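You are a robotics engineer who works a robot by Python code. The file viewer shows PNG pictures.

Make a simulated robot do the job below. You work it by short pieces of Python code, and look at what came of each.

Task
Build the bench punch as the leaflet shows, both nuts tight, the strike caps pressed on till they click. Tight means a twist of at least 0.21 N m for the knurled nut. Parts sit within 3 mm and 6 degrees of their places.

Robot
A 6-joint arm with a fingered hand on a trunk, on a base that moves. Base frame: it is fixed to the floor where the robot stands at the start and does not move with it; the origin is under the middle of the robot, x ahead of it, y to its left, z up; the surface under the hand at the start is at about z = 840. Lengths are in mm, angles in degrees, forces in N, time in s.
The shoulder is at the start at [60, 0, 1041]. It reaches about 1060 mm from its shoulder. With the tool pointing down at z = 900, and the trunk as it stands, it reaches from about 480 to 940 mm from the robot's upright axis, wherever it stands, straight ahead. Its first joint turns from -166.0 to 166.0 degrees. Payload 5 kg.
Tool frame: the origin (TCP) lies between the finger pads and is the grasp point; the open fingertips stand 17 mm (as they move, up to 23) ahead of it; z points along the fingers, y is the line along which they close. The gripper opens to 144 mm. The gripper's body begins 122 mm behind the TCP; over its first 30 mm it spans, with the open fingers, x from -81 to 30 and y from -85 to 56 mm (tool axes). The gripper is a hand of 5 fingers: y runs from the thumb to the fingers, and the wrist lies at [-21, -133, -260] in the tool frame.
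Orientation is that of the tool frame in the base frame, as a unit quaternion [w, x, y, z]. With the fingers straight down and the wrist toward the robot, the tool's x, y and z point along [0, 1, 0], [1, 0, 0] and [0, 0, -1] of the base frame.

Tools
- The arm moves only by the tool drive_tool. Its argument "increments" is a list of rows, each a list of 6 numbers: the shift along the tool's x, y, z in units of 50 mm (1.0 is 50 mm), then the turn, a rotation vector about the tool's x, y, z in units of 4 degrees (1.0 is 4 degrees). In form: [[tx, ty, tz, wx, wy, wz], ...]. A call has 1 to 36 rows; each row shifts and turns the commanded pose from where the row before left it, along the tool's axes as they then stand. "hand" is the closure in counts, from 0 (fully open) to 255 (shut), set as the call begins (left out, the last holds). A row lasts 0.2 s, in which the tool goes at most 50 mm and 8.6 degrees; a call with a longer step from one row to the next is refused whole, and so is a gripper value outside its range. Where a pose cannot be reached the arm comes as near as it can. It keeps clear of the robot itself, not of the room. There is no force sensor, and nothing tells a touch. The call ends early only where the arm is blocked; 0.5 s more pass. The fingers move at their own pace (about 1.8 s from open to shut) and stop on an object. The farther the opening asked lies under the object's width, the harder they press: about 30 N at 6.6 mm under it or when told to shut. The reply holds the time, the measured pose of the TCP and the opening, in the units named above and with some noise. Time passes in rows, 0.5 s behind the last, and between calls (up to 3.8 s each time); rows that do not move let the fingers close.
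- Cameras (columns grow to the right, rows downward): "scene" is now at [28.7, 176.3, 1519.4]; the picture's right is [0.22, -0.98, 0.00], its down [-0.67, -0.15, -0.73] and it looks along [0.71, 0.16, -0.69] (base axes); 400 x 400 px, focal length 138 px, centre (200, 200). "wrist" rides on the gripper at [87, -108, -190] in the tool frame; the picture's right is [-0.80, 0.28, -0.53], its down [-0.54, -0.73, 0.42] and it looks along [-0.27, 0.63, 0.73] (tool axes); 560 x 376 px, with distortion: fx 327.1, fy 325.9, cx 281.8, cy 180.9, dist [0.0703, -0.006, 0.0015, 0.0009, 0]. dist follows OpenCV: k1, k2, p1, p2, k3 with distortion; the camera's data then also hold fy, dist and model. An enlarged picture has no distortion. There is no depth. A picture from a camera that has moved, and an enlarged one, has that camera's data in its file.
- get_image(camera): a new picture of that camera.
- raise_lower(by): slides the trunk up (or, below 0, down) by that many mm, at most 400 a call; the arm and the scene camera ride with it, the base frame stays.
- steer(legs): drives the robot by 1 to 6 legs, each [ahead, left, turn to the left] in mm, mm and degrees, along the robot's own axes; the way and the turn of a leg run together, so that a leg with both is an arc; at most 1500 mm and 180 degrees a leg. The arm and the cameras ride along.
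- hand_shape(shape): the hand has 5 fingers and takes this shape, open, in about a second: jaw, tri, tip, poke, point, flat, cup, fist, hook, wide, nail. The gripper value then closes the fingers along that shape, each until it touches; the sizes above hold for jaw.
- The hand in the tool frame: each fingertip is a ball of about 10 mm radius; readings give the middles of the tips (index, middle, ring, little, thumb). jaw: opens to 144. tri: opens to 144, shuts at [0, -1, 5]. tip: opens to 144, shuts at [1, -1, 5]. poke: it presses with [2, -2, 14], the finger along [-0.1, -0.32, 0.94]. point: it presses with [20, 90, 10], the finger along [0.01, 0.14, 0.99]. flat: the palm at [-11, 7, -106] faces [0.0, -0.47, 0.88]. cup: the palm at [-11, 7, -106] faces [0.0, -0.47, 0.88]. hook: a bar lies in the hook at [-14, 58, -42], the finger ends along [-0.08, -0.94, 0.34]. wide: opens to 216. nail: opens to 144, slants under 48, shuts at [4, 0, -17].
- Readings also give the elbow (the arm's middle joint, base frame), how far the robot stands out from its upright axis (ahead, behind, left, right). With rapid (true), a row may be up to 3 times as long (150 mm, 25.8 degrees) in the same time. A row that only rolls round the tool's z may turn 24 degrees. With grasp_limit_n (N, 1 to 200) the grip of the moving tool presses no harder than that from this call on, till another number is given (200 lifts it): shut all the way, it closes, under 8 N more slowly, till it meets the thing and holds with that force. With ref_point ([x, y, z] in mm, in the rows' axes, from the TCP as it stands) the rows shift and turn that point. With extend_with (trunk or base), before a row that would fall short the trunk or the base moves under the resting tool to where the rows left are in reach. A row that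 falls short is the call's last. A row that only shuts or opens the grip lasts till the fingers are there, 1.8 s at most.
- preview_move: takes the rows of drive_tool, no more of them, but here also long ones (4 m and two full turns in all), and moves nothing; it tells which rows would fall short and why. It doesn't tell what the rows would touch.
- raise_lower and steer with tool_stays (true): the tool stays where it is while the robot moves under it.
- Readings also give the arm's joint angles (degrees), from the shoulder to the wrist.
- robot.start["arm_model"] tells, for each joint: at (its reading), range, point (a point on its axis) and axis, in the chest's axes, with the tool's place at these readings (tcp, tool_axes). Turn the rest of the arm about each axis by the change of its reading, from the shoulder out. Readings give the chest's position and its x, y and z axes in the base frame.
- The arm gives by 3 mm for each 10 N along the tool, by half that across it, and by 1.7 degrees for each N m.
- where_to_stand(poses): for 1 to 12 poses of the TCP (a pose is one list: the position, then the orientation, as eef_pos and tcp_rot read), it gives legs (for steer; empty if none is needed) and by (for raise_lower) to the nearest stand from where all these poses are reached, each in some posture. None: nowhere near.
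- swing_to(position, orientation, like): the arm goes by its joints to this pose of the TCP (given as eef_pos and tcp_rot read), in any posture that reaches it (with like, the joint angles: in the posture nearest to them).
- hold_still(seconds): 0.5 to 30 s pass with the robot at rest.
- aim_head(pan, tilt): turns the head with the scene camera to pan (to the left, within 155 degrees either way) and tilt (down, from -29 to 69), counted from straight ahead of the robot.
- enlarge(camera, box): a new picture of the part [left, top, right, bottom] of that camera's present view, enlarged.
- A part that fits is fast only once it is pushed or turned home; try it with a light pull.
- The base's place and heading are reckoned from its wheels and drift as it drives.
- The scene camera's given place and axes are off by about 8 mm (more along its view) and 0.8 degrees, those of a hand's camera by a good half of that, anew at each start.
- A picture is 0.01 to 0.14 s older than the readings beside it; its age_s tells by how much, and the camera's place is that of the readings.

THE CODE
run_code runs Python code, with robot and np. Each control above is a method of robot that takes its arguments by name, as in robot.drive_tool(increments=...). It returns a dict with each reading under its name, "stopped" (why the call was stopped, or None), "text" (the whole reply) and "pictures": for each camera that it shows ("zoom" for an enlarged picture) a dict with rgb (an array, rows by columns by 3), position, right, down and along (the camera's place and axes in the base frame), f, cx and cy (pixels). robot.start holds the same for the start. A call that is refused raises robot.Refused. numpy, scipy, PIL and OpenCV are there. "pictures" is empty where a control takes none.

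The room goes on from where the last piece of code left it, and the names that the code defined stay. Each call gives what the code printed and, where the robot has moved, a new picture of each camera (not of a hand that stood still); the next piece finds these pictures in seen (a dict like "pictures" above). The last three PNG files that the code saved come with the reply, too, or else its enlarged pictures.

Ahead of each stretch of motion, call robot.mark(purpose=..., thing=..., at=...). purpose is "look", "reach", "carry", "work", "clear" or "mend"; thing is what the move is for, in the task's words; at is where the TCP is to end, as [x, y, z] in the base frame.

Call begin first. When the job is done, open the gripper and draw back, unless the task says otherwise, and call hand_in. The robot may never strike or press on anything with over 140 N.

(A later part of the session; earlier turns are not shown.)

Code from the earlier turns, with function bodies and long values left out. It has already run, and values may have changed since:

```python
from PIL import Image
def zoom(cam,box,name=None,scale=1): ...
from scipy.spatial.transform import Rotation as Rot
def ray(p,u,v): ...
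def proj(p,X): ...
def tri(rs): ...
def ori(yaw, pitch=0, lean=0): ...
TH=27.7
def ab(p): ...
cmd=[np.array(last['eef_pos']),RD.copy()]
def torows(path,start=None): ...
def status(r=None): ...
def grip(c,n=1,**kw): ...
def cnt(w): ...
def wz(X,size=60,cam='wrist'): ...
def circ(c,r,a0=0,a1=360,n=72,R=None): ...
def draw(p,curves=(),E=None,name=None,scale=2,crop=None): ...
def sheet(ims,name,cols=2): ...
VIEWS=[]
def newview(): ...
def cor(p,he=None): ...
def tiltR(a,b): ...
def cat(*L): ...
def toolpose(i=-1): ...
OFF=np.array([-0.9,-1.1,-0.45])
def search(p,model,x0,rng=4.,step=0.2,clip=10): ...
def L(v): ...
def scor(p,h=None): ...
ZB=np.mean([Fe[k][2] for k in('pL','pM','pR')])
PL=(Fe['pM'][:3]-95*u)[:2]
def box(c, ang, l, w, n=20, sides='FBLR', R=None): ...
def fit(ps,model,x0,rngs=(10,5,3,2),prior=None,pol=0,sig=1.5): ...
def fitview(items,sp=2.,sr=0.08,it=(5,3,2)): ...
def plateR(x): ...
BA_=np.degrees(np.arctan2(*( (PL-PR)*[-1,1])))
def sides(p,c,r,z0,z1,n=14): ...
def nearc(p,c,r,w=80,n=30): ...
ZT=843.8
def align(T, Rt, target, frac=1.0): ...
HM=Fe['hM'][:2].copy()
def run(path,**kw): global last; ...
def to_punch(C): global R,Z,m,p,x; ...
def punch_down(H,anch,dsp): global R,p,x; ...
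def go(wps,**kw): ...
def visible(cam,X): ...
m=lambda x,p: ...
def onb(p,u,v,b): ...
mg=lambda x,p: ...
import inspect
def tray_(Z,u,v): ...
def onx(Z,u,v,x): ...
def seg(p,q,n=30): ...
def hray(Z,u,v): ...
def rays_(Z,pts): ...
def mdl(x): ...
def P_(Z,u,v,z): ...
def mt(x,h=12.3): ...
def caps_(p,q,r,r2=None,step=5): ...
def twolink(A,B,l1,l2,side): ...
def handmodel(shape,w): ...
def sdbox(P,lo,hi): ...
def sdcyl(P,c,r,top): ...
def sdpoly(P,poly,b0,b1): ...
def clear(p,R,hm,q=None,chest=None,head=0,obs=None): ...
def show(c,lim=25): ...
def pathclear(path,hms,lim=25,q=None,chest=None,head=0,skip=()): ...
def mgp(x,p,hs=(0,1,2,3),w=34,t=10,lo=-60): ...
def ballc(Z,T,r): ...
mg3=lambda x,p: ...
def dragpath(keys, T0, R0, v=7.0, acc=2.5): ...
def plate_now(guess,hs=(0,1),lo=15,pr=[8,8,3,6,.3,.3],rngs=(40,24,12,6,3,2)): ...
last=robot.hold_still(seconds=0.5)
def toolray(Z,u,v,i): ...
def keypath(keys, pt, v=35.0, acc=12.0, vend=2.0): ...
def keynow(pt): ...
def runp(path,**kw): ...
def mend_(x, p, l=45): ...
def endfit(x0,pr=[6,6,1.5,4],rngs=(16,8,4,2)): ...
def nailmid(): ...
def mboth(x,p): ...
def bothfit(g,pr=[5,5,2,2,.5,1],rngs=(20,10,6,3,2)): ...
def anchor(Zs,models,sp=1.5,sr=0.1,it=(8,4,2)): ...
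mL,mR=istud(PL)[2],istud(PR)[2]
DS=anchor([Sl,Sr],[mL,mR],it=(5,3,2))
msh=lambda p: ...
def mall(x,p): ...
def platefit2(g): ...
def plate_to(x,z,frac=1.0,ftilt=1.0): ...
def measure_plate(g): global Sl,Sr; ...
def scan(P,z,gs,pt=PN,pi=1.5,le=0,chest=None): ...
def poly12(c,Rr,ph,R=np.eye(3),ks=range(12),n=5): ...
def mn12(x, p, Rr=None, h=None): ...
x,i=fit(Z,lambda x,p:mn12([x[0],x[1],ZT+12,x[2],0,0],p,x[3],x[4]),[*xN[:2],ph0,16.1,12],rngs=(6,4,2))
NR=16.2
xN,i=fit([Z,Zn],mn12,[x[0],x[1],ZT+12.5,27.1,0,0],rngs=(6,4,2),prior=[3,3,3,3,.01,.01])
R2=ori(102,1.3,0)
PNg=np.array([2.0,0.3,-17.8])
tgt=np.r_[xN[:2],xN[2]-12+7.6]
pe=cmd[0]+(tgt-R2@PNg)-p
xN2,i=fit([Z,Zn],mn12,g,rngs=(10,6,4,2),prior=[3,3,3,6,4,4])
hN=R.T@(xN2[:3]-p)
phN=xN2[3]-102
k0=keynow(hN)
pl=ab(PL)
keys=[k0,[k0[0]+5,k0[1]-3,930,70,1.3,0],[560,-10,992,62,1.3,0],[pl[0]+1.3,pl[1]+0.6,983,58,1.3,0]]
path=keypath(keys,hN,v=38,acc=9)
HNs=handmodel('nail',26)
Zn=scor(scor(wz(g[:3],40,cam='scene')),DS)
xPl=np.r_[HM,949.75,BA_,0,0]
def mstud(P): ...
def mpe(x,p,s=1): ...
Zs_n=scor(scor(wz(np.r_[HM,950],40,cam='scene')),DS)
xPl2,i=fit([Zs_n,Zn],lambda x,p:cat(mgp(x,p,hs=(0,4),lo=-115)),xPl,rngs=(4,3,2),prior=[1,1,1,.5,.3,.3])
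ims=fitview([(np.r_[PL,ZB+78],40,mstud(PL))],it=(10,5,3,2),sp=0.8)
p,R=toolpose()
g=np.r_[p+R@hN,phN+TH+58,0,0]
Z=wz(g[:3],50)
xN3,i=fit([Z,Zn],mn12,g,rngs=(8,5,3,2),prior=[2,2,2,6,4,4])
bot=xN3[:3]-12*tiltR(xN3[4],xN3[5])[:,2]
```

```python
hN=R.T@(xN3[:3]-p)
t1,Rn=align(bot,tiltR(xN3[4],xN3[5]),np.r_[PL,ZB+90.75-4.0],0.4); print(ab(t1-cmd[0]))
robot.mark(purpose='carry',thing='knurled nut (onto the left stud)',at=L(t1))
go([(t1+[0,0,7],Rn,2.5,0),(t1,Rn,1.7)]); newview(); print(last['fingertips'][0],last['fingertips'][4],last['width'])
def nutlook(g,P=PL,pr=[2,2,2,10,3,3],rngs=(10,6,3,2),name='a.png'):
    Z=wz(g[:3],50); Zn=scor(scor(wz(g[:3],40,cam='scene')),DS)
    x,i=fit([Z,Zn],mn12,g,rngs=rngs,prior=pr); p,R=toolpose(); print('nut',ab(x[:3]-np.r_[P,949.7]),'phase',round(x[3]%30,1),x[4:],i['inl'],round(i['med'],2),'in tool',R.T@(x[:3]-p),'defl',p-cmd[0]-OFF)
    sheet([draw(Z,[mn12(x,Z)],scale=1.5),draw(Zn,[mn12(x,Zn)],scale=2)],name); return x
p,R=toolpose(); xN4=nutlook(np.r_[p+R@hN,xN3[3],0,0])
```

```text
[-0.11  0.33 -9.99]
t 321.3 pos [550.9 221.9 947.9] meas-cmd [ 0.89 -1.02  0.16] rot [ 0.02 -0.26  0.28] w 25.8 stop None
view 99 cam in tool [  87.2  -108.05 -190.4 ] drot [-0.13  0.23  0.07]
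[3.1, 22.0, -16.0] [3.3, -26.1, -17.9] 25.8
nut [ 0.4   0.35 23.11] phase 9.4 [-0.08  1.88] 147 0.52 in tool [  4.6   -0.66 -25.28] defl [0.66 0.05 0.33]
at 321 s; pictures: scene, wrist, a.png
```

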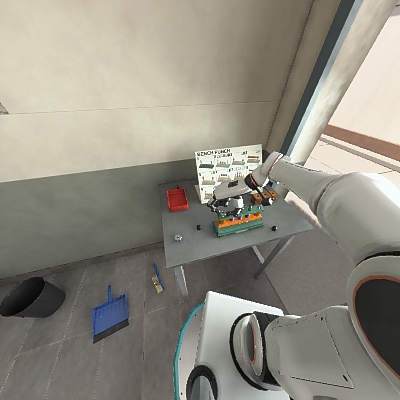

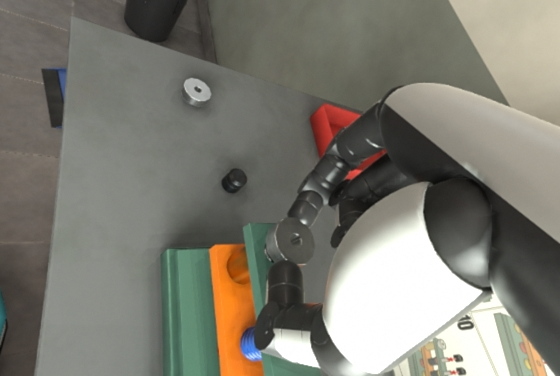

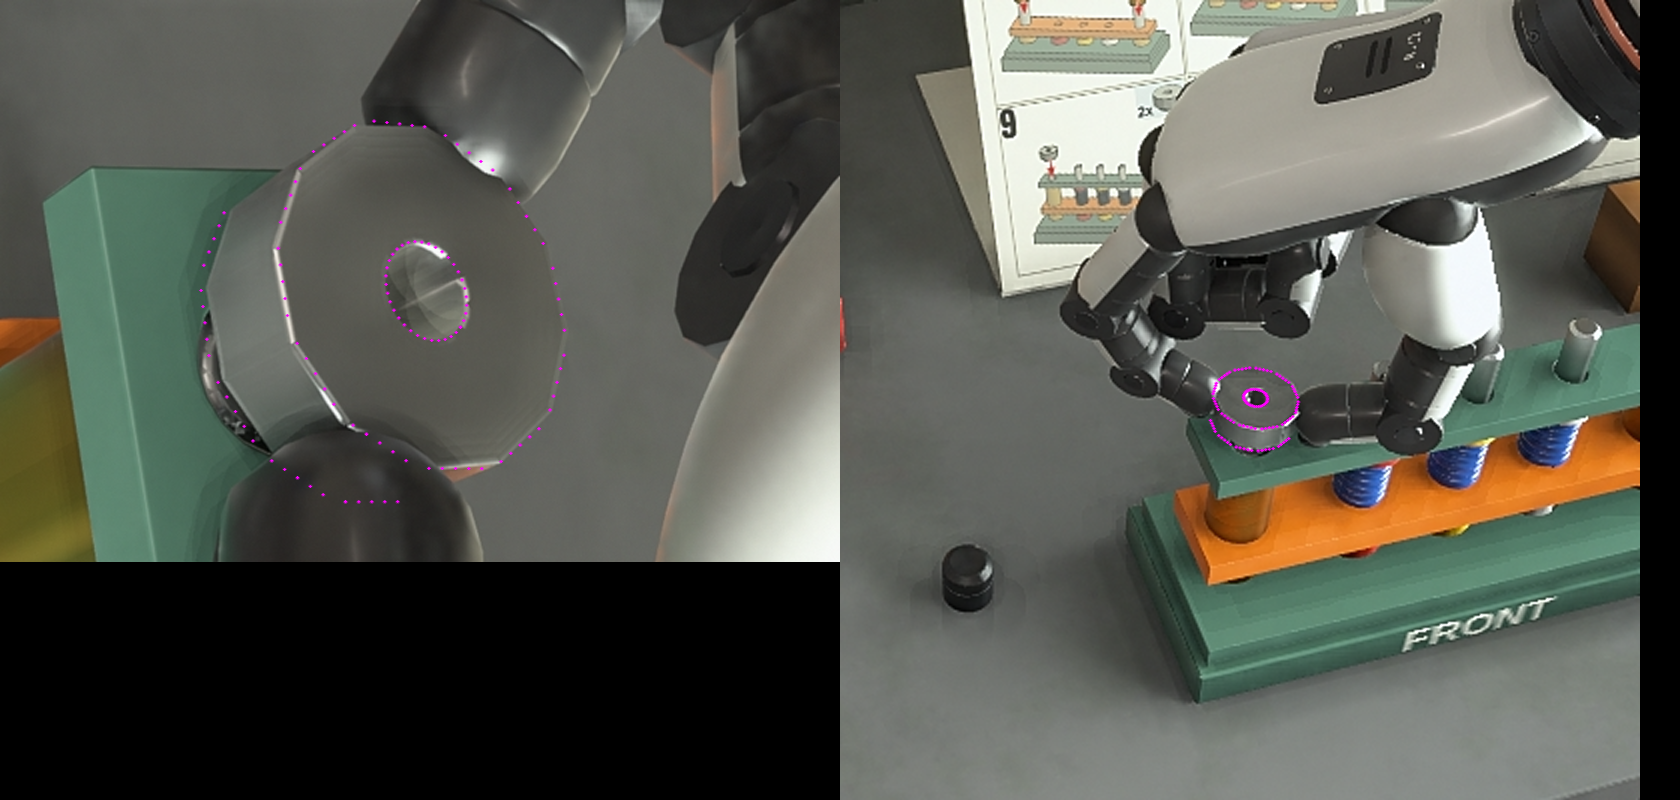

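```python
go([(cmd[0]-[0,0,4],None,1.7)]); newview(); print(last['fingertips'][0],last['fingertips'][4],last['width'])
p,R=toolpose(); xN5=nutlook(np.r_[p+R@hN,xN4[3],0,0])
```

```text
t 322.1 pos [550.7 222.4 945.9] meas-cmd [ 0.69 -0.52  2.16] rot [ 0.03 -0.15  0.28] w 25.7 stop None
view 100 cam in tool [  86.45 -108.73 -188.93] drot [-0.05  0.08 -0.04]
[3.1, 22.0, -16.0] [2.4, -24.8, -17.6] 25.7
nut [ 0.91  0.55 19.19] phase 13.5 [-0.05  2.09] 144 0.62 in tool [  4.6   -0.31 -24.67] defl [1.   0.11 1.01]
at 322 s; pictures: scene, wrist, a.png
```

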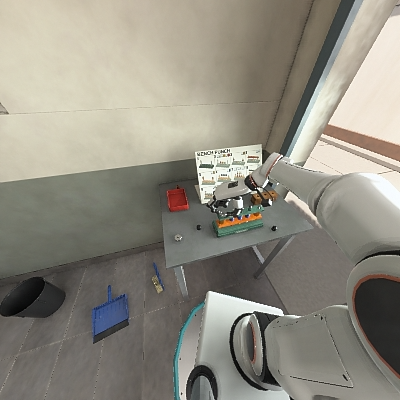

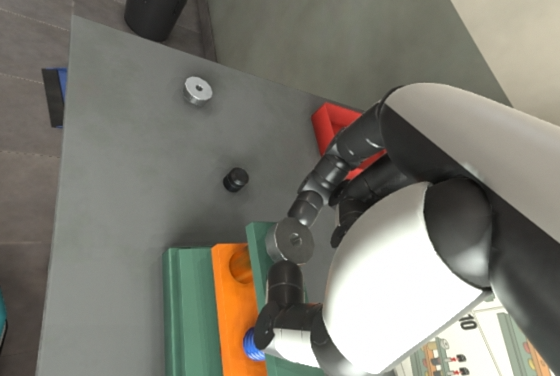

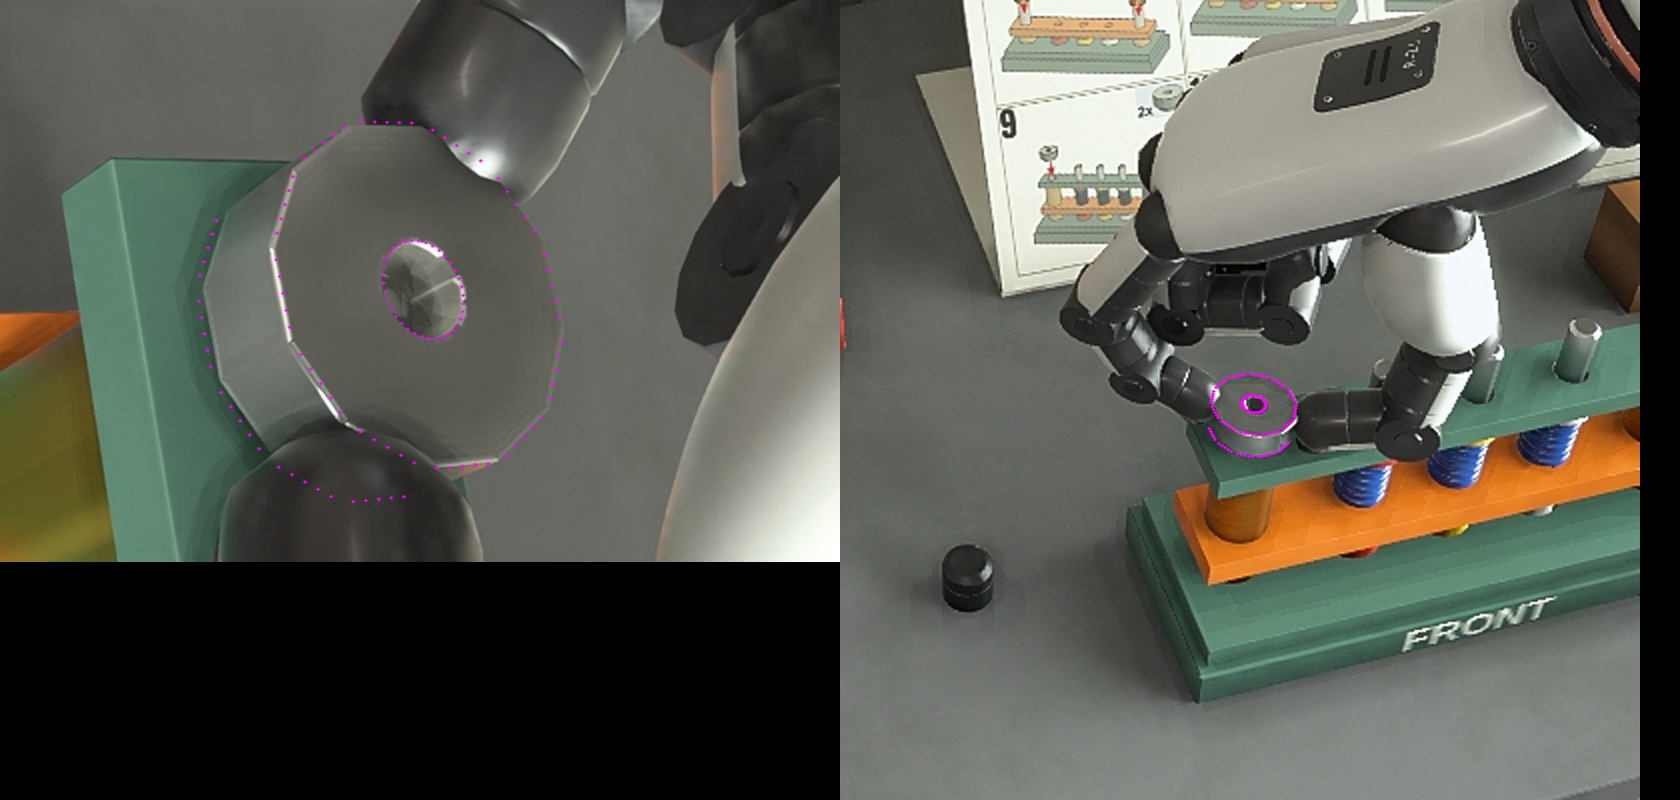

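```python
Zn=scor(scor(wz(xN5[:3],40,cam='scene')),DS)
print(2*(proj(Zn,xN5[:3])-proj(Zn,xN5[:3]+[0,0,1])))
for v in VIEWS[-3:]: print(v['cp'][2]-v['cmd'][0][2],v['p'][2]-v['cmd'][0][2])
def nut_on_stud(P,z0,ph=None,Zs=None,name=None):
    Zn=scor(scor(wz(np.r_[P,z0],40,cam='scene')),DS) if Zs is None else Zs
    m=lambda x,p:mn12([*P,x[0],x[1],0,0],p,NR,11.4)
    best=None
    for dz in (-3,-1.5,0,1.5,3):
        x,i=fit(Zn,m,[z0+dz,0 if ph is None else ph],rngs=(3,2,2))
        if best is None or i['inl']>best[1]['inl']: best=(x,i)
    print('scene: nut top over plate',round(best[0][0]-949.7,2),best[1]['inl']); return best[0],Zn
x,Zn=nut_on_stud(PL,xN5[2],10)
draw(Zn,[mn12([*PL,x[0],x[1],0,0],Zn,NR,11.4)],scale=3,name='a.png');None
```

```text
[[-0.29  1.78]]
189.771629488156 1.3716294881560316
184.95982935056327 0.15982935056320002
185.6598293505633 2.1598293505632
scene: nut top over plate 19.44 84
at 322 s; pictures: a.png
```

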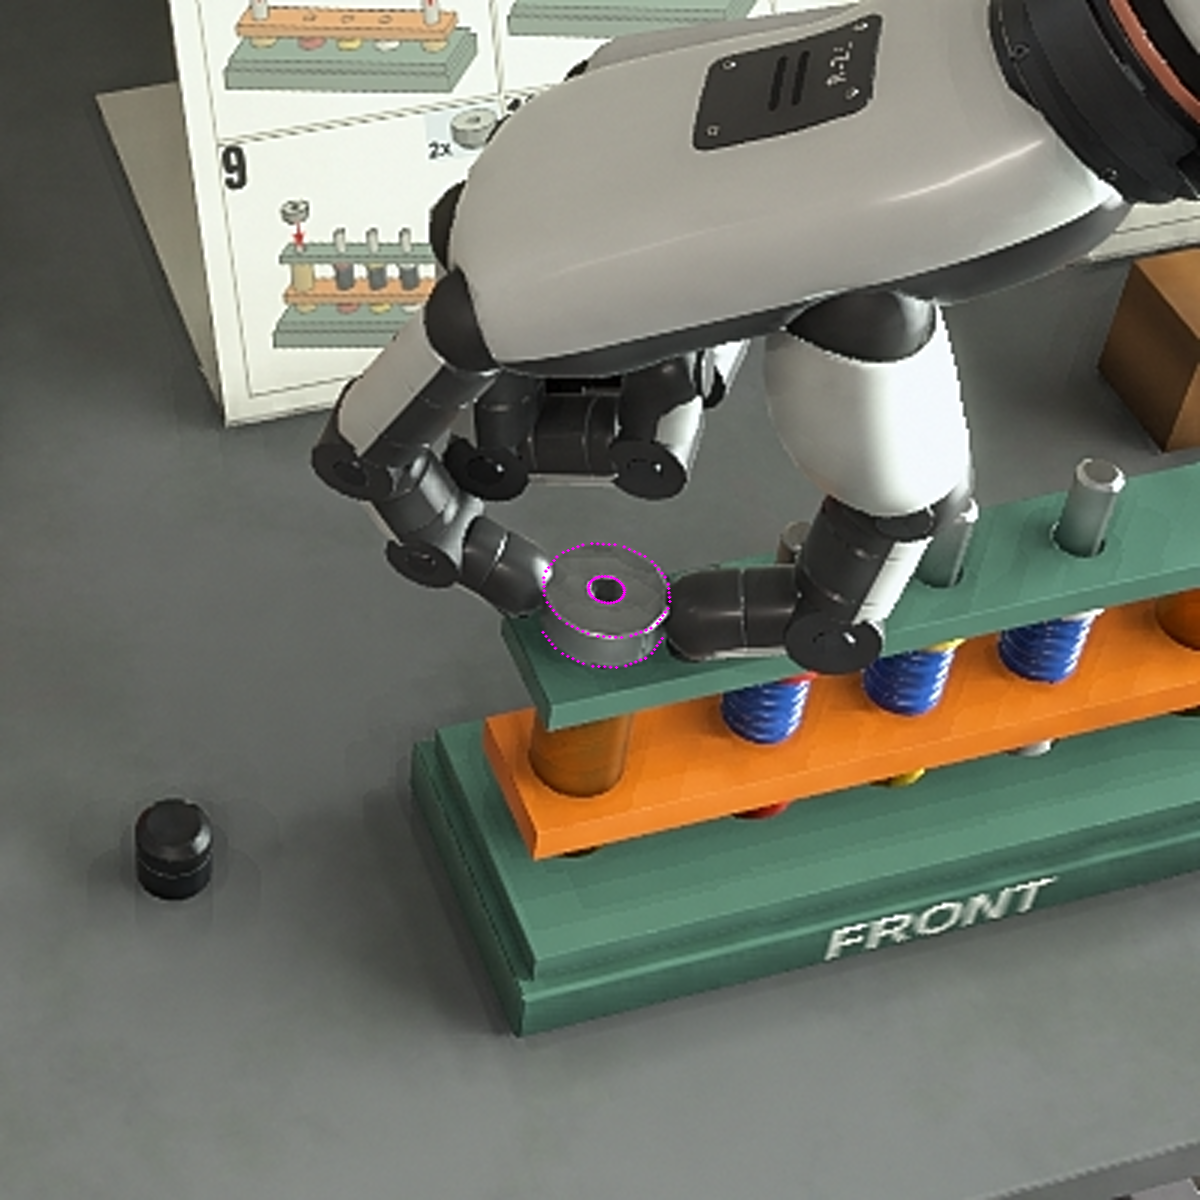

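```python
robot.mark(purpose='work',thing='knurled nut (left): let it settle and take it anew for turning',at=L(cmd[0]-[0,0,1.5]))
run([(cmd[0]-[0,0,d],cmd[1].copy()) for d in (0.5,1.0,1.5)],hand=cnt(39)); newview(); print(last['fingertips'][0],last['fingertips'][4],last['width'])
x,Zn=nut_on_stud(PL,949.7+15,10); Z=wz(np.r_[PL,x[0]],60)
xx=[*PL,x[0],x[1],0,0]; sheet([draw(Z,[mn12(xx,Z)],scale=1.5),draw(Zn,[mn12(xx,Zn)],scale=2)],'a.png')
```

```text
t 324.0 pos [550.6 221.7 943.3] meas-cmd [ 0.59 -1.22  1.06] rot [ 0.02 -0.26  0.28] w 40.0 stop None
view 101 cam in tool [  85.68 -107.06 -189.74] drot [-0.09  0.19  0.07]
[1.8, 31.6, -15.5] [2.9, -31.0, -17.1] 40.0
scene: nut top over plate 19.46 82
at 324 s; pictures: scene, wrist, a.png
```

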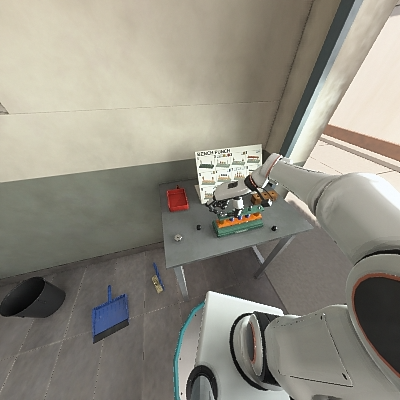

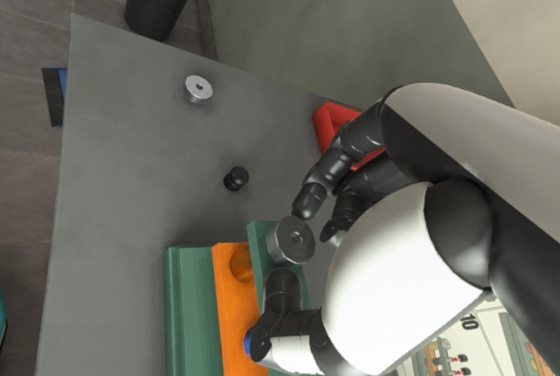

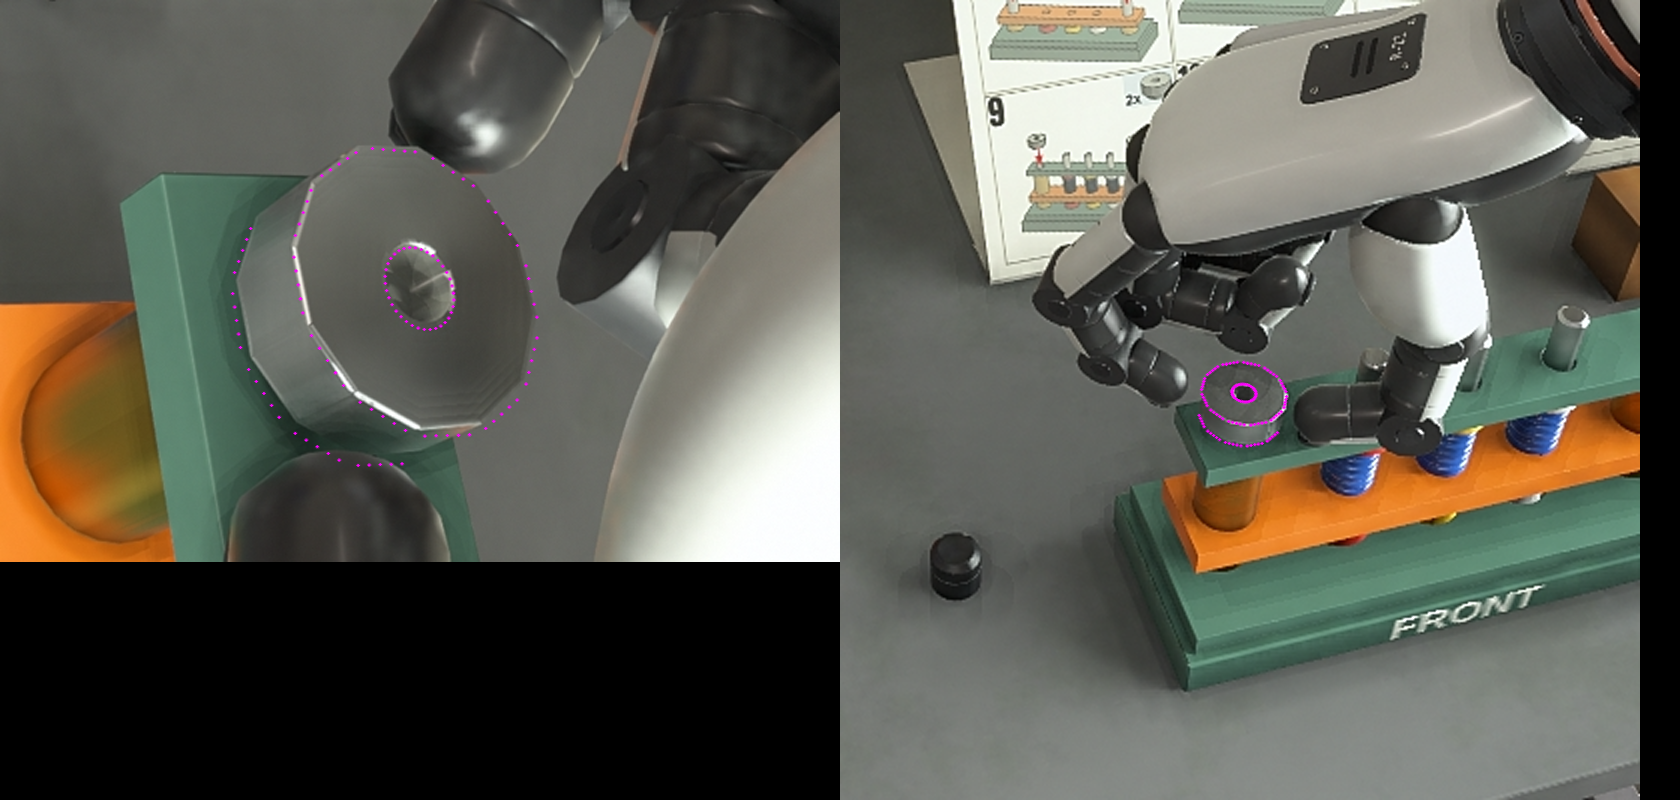

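```python
Zw=cor(zoom('wrist',[220,100,480,376])); Zq=scor(scor(zoom('scene',[195,160,262,227])),DS)
im=(255*np.clip(Zw['rgb']/200.,0,1)**0.7).astype(np.uint8); Image.fromarray(im).resize((im.shape[1]*3,im.shape[0]*3),Image.LANCZOS).save('a.png')
im=(255*np.clip(Zq['rgb']/200.,0,1)**0.7).astype(np.uint8); Image.fromarray(im).resize((1200,1200),Image.LANCZOS).save('b.png'); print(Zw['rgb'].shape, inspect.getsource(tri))
```

```text
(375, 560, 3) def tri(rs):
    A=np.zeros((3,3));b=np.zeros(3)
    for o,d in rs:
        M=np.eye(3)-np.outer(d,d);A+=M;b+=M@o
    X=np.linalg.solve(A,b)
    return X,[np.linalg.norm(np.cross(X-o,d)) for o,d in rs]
at 324 s; pictures: a.png, b.png
```

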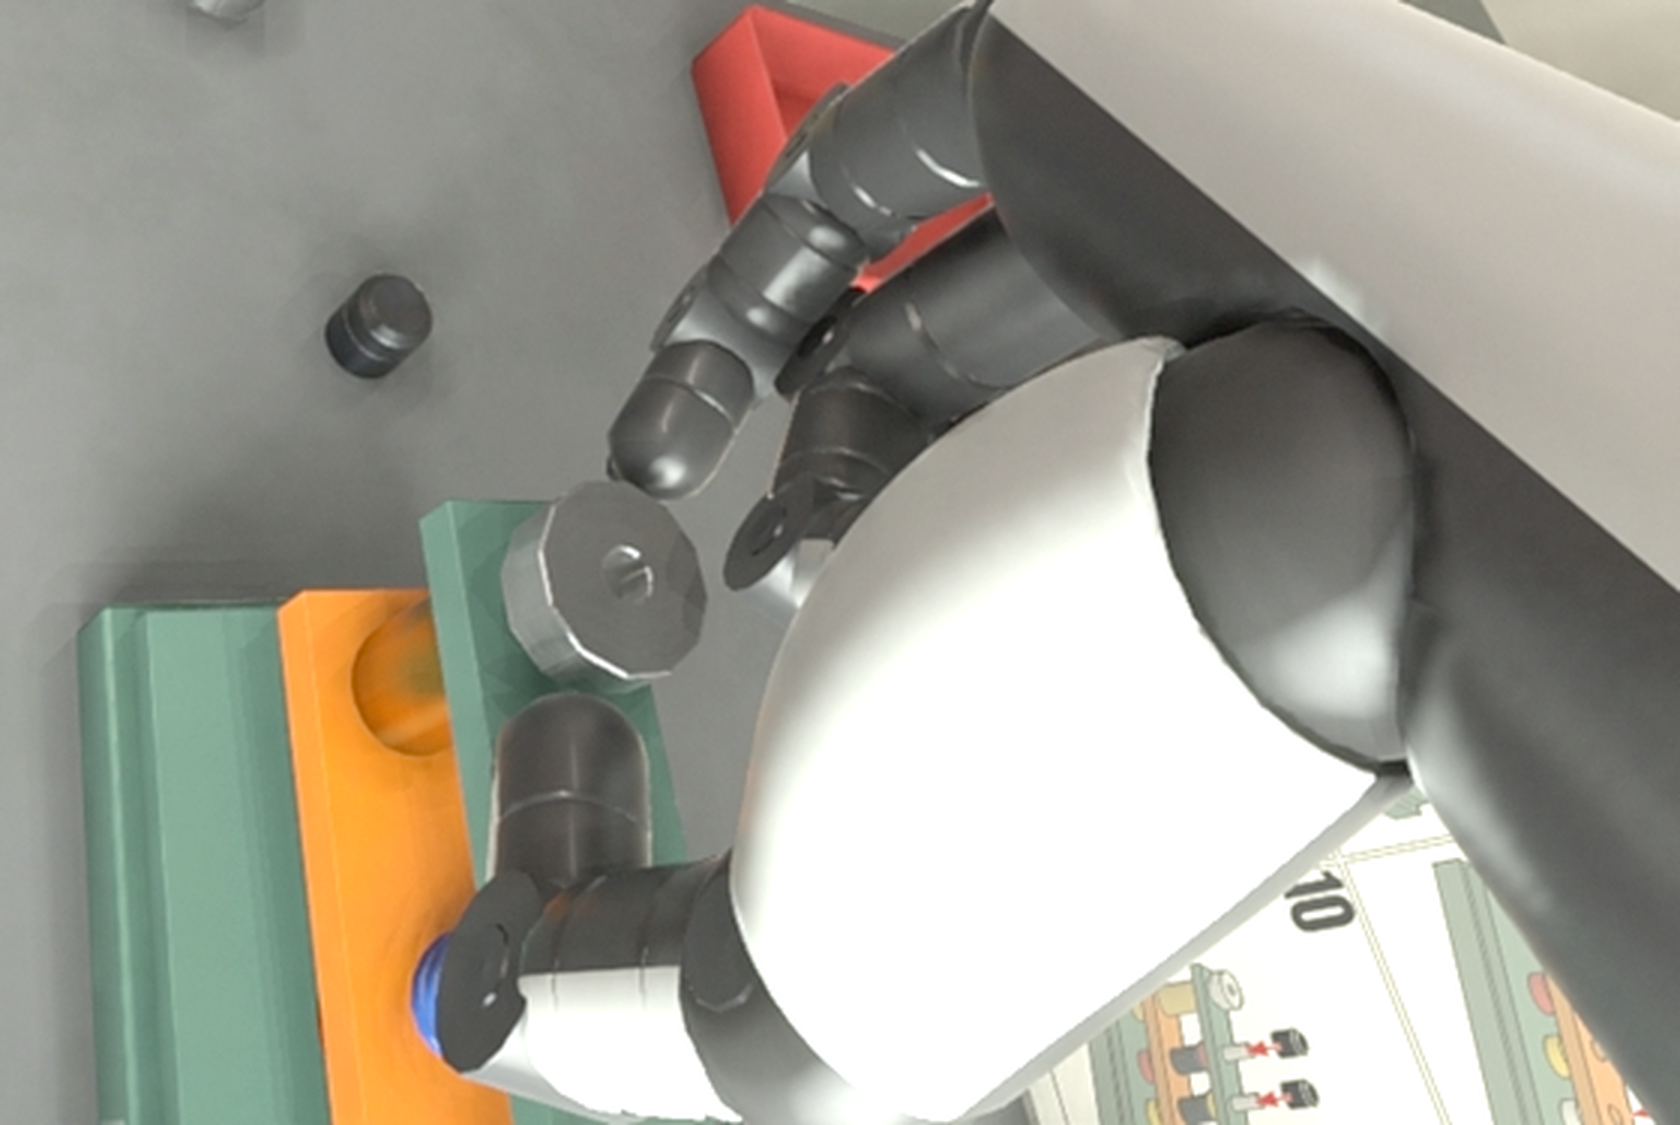

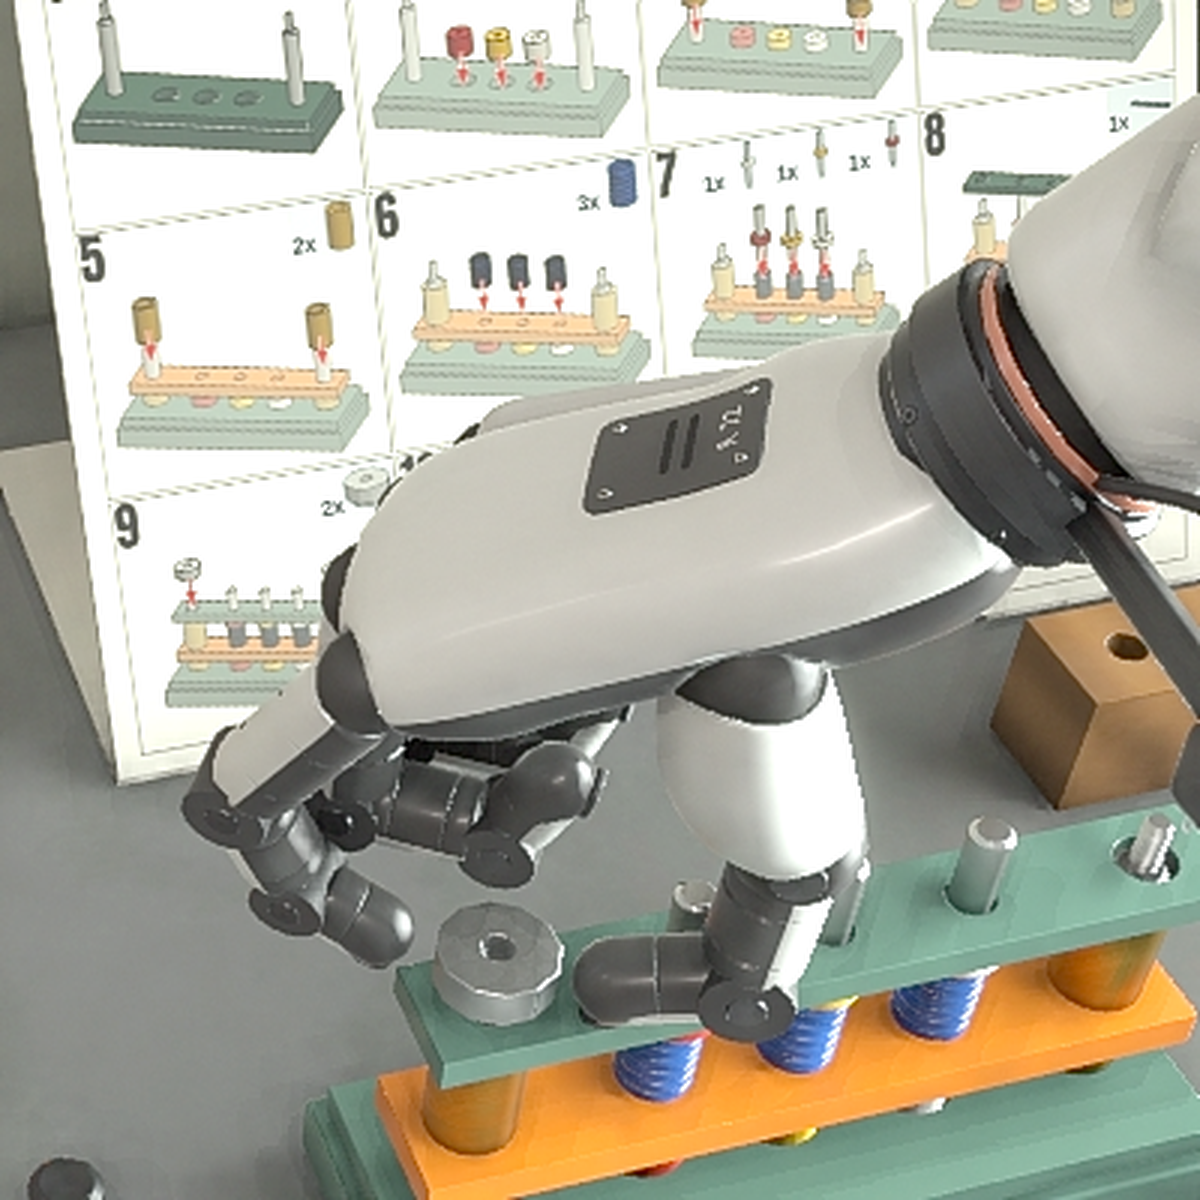

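```python
ims=fitview([(np.r_[PL,965],50,lambda p:mn12([*PL,949.7+19.45,x[1],0,0],p,NR,11.4))],it=(14,8,4,2),sp=0.8); Zw=cor(Zw)
p,R=toolpose()
for nm,uw,us in [('iPIP',(800,140),(219,818)),('iDIP',(680,308),(283,911)),('mPIP',(822,340),(341,822)),('mDIP',(768,527),(498,861)),('tIP',(490,968),(746,1013)),('itip',(665,440),(380,930)),('ttip',(572,765),(615,980)),('nut',(628,573),(498,945))]:
    X,e=tri([ray(Zw,uw[0]/3,uw[1]/3),ray(Zq,us[0]/3,us[1]/3)]); print(nm,R.T@(X-p),np.round(e,2))
print(R.T@(np.r_[PL,949.7+19.45]-p), keynow(hN))
```

```text
view fit [-0.02 -0.   -0.01 -0.02 -0.73  0.12] inl 56 111
iPIP [ 12.65  72.35 -56.97] [0.59 0.59]
iDIP [  9.46  54.17 -25.6 ] [0.42 0.42]
mPIP [ -5.44  44.57 -47.85] [0.33 0.33]
mDIP [ -2.3    4.23 -49.77] [0.08 0.08]
tIP [ 10.14 -61.92 -30.4 ] [0.4 0.4]
itip [  3.38  29.8  -21.42] [0.37 0.37]
ttip [  3.32 -30.25 -23.16] [0.13 0.13]
nut [  5.35  -0.36 -27.48] [0.3 0.3]
[  5.15  -0.53 -26.73] [586.24 -56.61 966.69  58.     2.17   0.58]
at 324 s; pictures: 973_zoom.png
```

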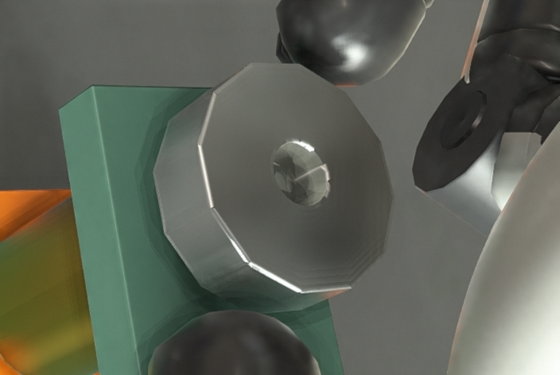

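```python
NP=np.array([2.3,-0.5,-19.])
def rollrows(deg,rate=13.,acc=5.):
    a=abs(deg); ss=np.linspace(0,a,300); vv=np.minimum(rate,np.minimum(np.sqrt(4+2*acc*ss),np.sqrt(4+2*acc*(a-ss)))); t=np.r_[0,np.cumsum(np.diff(ss)*2/(vv[1:]+vv[:-1]))]
    n=int(np.ceil(t[-1])); return np.sign(deg)*np.diff(np.interp(np.linspace(0,t[-1],n+1),t,ss))
def roll(deg,pre=0,dz=0.,rate=13.,acc=5.,**kw):
    # turn about the tool's z through NP; pre: still rows first (fingers); dz: shift along the tool in a row of its own before the turn
    global last
    rows=[[0.]*6]*pre+([[0,0,dz/50,0,0,0]] if dz else [])+[[0,0,0,0,0,float(d/4)] for d in rollrows(deg,rate,acc)]
    r=robot.drive_tool(increments=rows,ref_point=L(NP),**kw); last=r
    c=cmd[0]+cmd[1]@(NP+[0,0,dz]); cmd[1]=cmd[1]@Rot.from_euler('z',deg,degrees=True).as_matrix(); cmd[0]=c-cmd[1]@NP
    if r['stopped'] or any('out of reach' in k for k in r): print('STOPPED',r['text']); raise RuntimeError('stopped')
    status(); print(last['fingertips'][0],last['fingertips'][4]); return r
R2=ori(TH+58,0,0); c=np.r_[PL,949.7+12.5]; pe=cmd[0]+(c-R2@NP)-p; print(ab(pe-cmd[0]))
pp=[(pe+cmd[1]@NP*0,R2)]
path=[(pe+R2@NP-ori(TH+g_,0,0)@NP,ori(TH+g_,0,0)) for g_ in np.linspace(58,-62,16)]; pathclear(path,[handmodel('nail',39)],20)
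print(robot.preview_move(increments=torows(path))['text'][:200]); print(rollrows(120))
```

```text
[-3.22  0.79  0.68]
rows 16 ik err 0.0 q end [-41. -16. 125. -61.  77.  68.] {'asm': (-1.0, 'itip', 14)}
every row is in reach
fingertips at the last pose, as now bent (base frame): [[571.0, 203.0, 960.0], [533.0, 212.0, 1011.0], [516.0, 195.0, 1023.0], [506.0, 182.0, 1032.0], [521.0, 239.0, 962.0]]
[ 3.99  8.26 11.71 12.02 12.02 12.02 12.02 12.02 12.02 11.71  8.26  3.99]
at 324 s; pictures: scene, wrist
```

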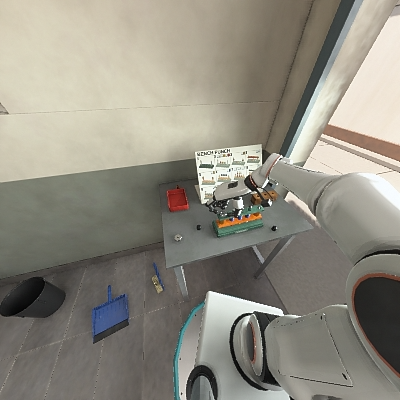

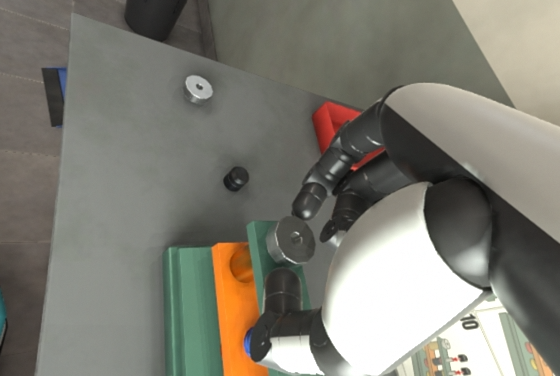

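```python
pe=pe+[0,0,2.3]
robot.mark(purpose='work',thing='knurled nut (left): screw on',at=L(pe))
go([(pe,R2,4)])
roll(120,pre=1,hand=255,grasp_limit_n=12); newview()
x,Zn=nut_on_stud(PL,949.7+18.5,10); Z=wz(np.r_[PL,x[0]],60); p,R=toolpose(); print(R.T@(np.r_[PL,x[0]]-p),p-cmd[0]-OFF)
xx=[*PL,x[0],x[1],0,0]; sheet([draw(Z,[mn12(xx,Z)],scale=1.5),draw(Zn,[mn12(xx,Zn)],scale=2)],'a.png')
```

```text
t 325.1 pos [547.6 220.3 944.5] meas-cmd [ 0.81 -1.82 -0.72] rot [ 0.11 -0.    0.17] w 40.0 stop None
t 328.8 pos [544.4 217.1 947.1] meas-cmd [ 0.82 -2.51  1.88] rot [ 0.17 -0.56  0.09] w 25.3 stop None
[4.2, 21.4, -15.7] [3.5, -24.4, -18.4]
view 102 cam in tool [  87.93 -108.92 -189.62] drot [ 0.1  -0.05 -0.01]
scene: nut top over plate 19.24 71
[  2.46  -0.12 -23.06] [ 0.89 -0.36  1.08]
at 329 s; pictures: scene, wrist, a.png
```

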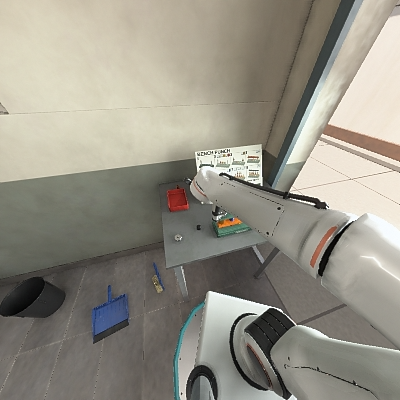

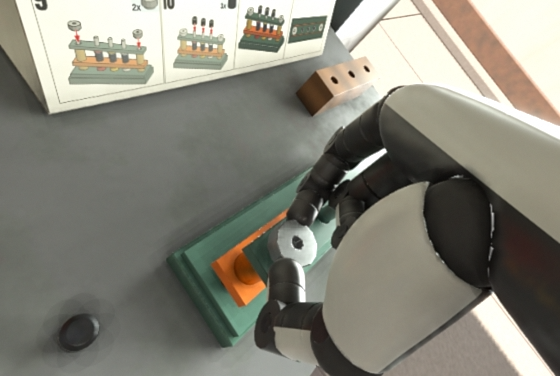

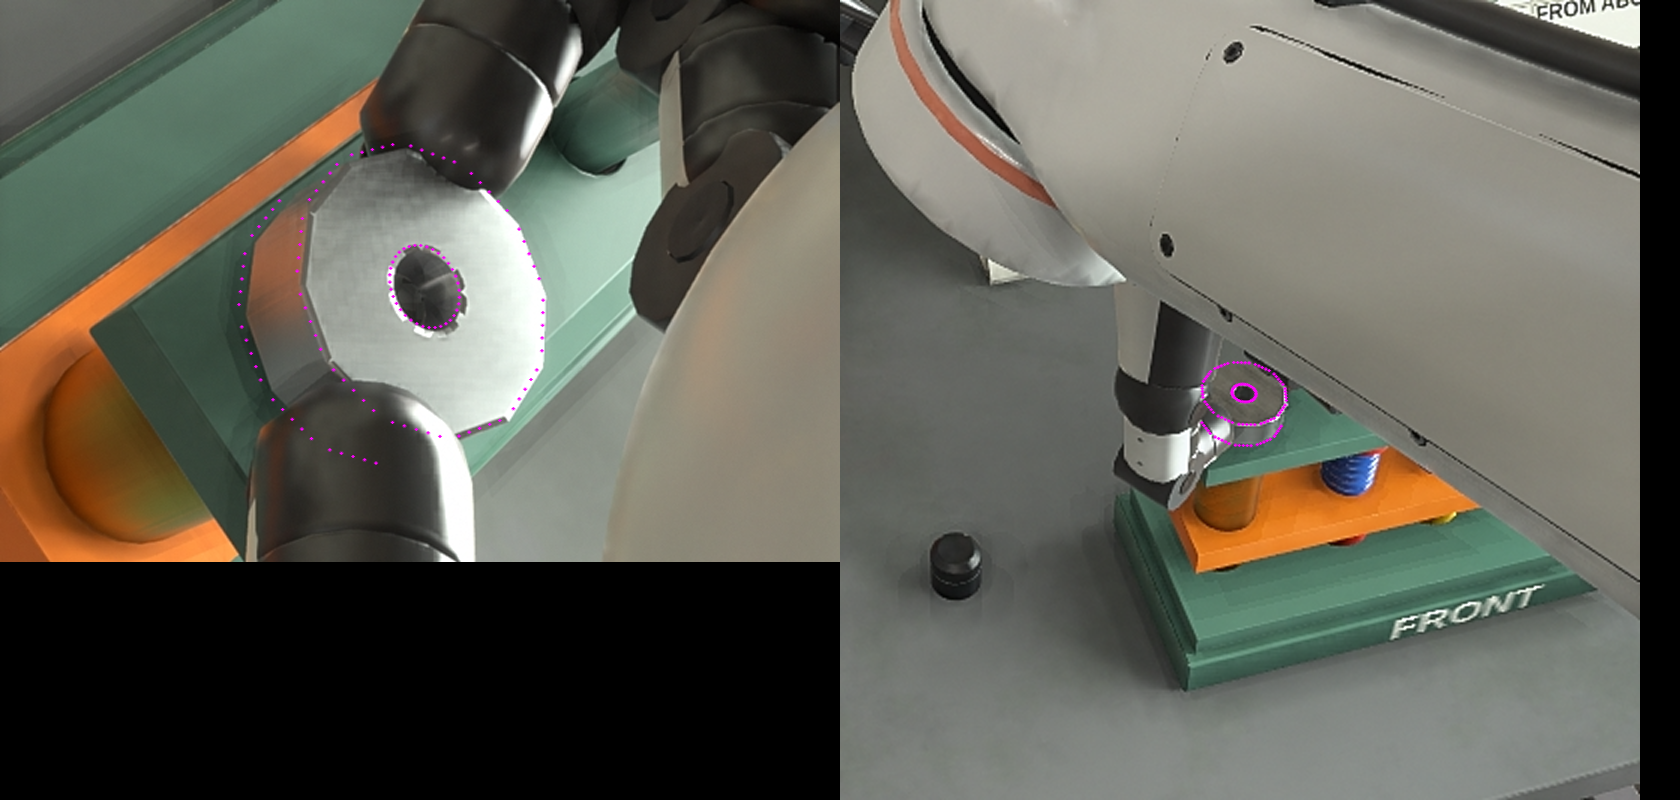

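```python
def nutstate(P,z0,ph,name='a.png'):
    newview(); x,Zn=nut_on_stud(P,949.7+z0,ph); Z=wz(np.r_[P,x[0]],60); p,R=toolpose(); yaw=np.degrees(np.arctan2(R[1,1],R[0,1]))
    best=None
    for ph_ in (0,7.5,15,22.5):
        y,i=fit(Z,lambda y,p:mn12([*y[:2],x[0],y[2],0,0],p,NR,11.4),[*P,ph_],rngs=(12,6,3,2),prior=[2,2,20])
        if best is None or i['inl']>best[1]['inl']: best=(y,i)
    y=best[0]; cy=np.degrees(np.arctan2(cmd[1][1,1],cmd[1][0,1]))
    print('phase',round(y[2]%30,1),'rel hand',round((y[2]-yaw)%30,1),best[1]['inl'],'yaw-cmd',round(yaw-cy,2),'in tool',R.T@(np.r_[y[:2],x[0]]-p))
    xx=[*y[:2],x[0],y[2],0,0]; sheet([draw(Z,[mn12(xx,Z)],scale=1.5),draw(Zn,[mn12([*P,x[0],x[1],0,0],Zn)],scale=2)],name); return xx
xx=nutstate(PL,19,10,'b.png')
roll(-120,pre=1,rate=17,acc=7,hand=cnt(39))
roll(120,pre=1,hand=255,grasp_limit_n=12); xx=nutstate(PL,19,10)
```

```text
view 103 cam in tool [  87.93 -108.92 -189.62] drot [ 0.1  -0.05 -0.01]
scene: nut top over plate 19.14 70
phase 24.7 rel hand 28.9 71 yaw-cmd 0.09 in tool [  1.83  -0.2  -22.98]
t 332.6 pos [548.2 221.7 945.6] meas-cmd [ 1.41 -0.42  0.38] rot [ 0.1  -0.35  0.17] w 39.9 stop None
[3.5, 30.2, -16.4] [2.3, -30.7, -17.8]
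t 336.5 pos [544.3 219.  946.3] meas-cmd [ 0.72 -0.61  1.08] rot [ 0.32 -0.35 -0.16] w 23.0 stop None
[3.6, 21.0, -15.8] [3.2, -23.6, -18.0]
view 104 cam in tool [  85.1  -108.29 -190.14] drot [-0.02 -0.05  0.06]
scene: nut top over plate 19.1 72
phase 24.9 rel hand 29.3 56 yaw-cmd -0.1 in tool [  2.12  -0.55 -23.09]
at 337 s; pictures: scene, wrist, b.png, a.png
```

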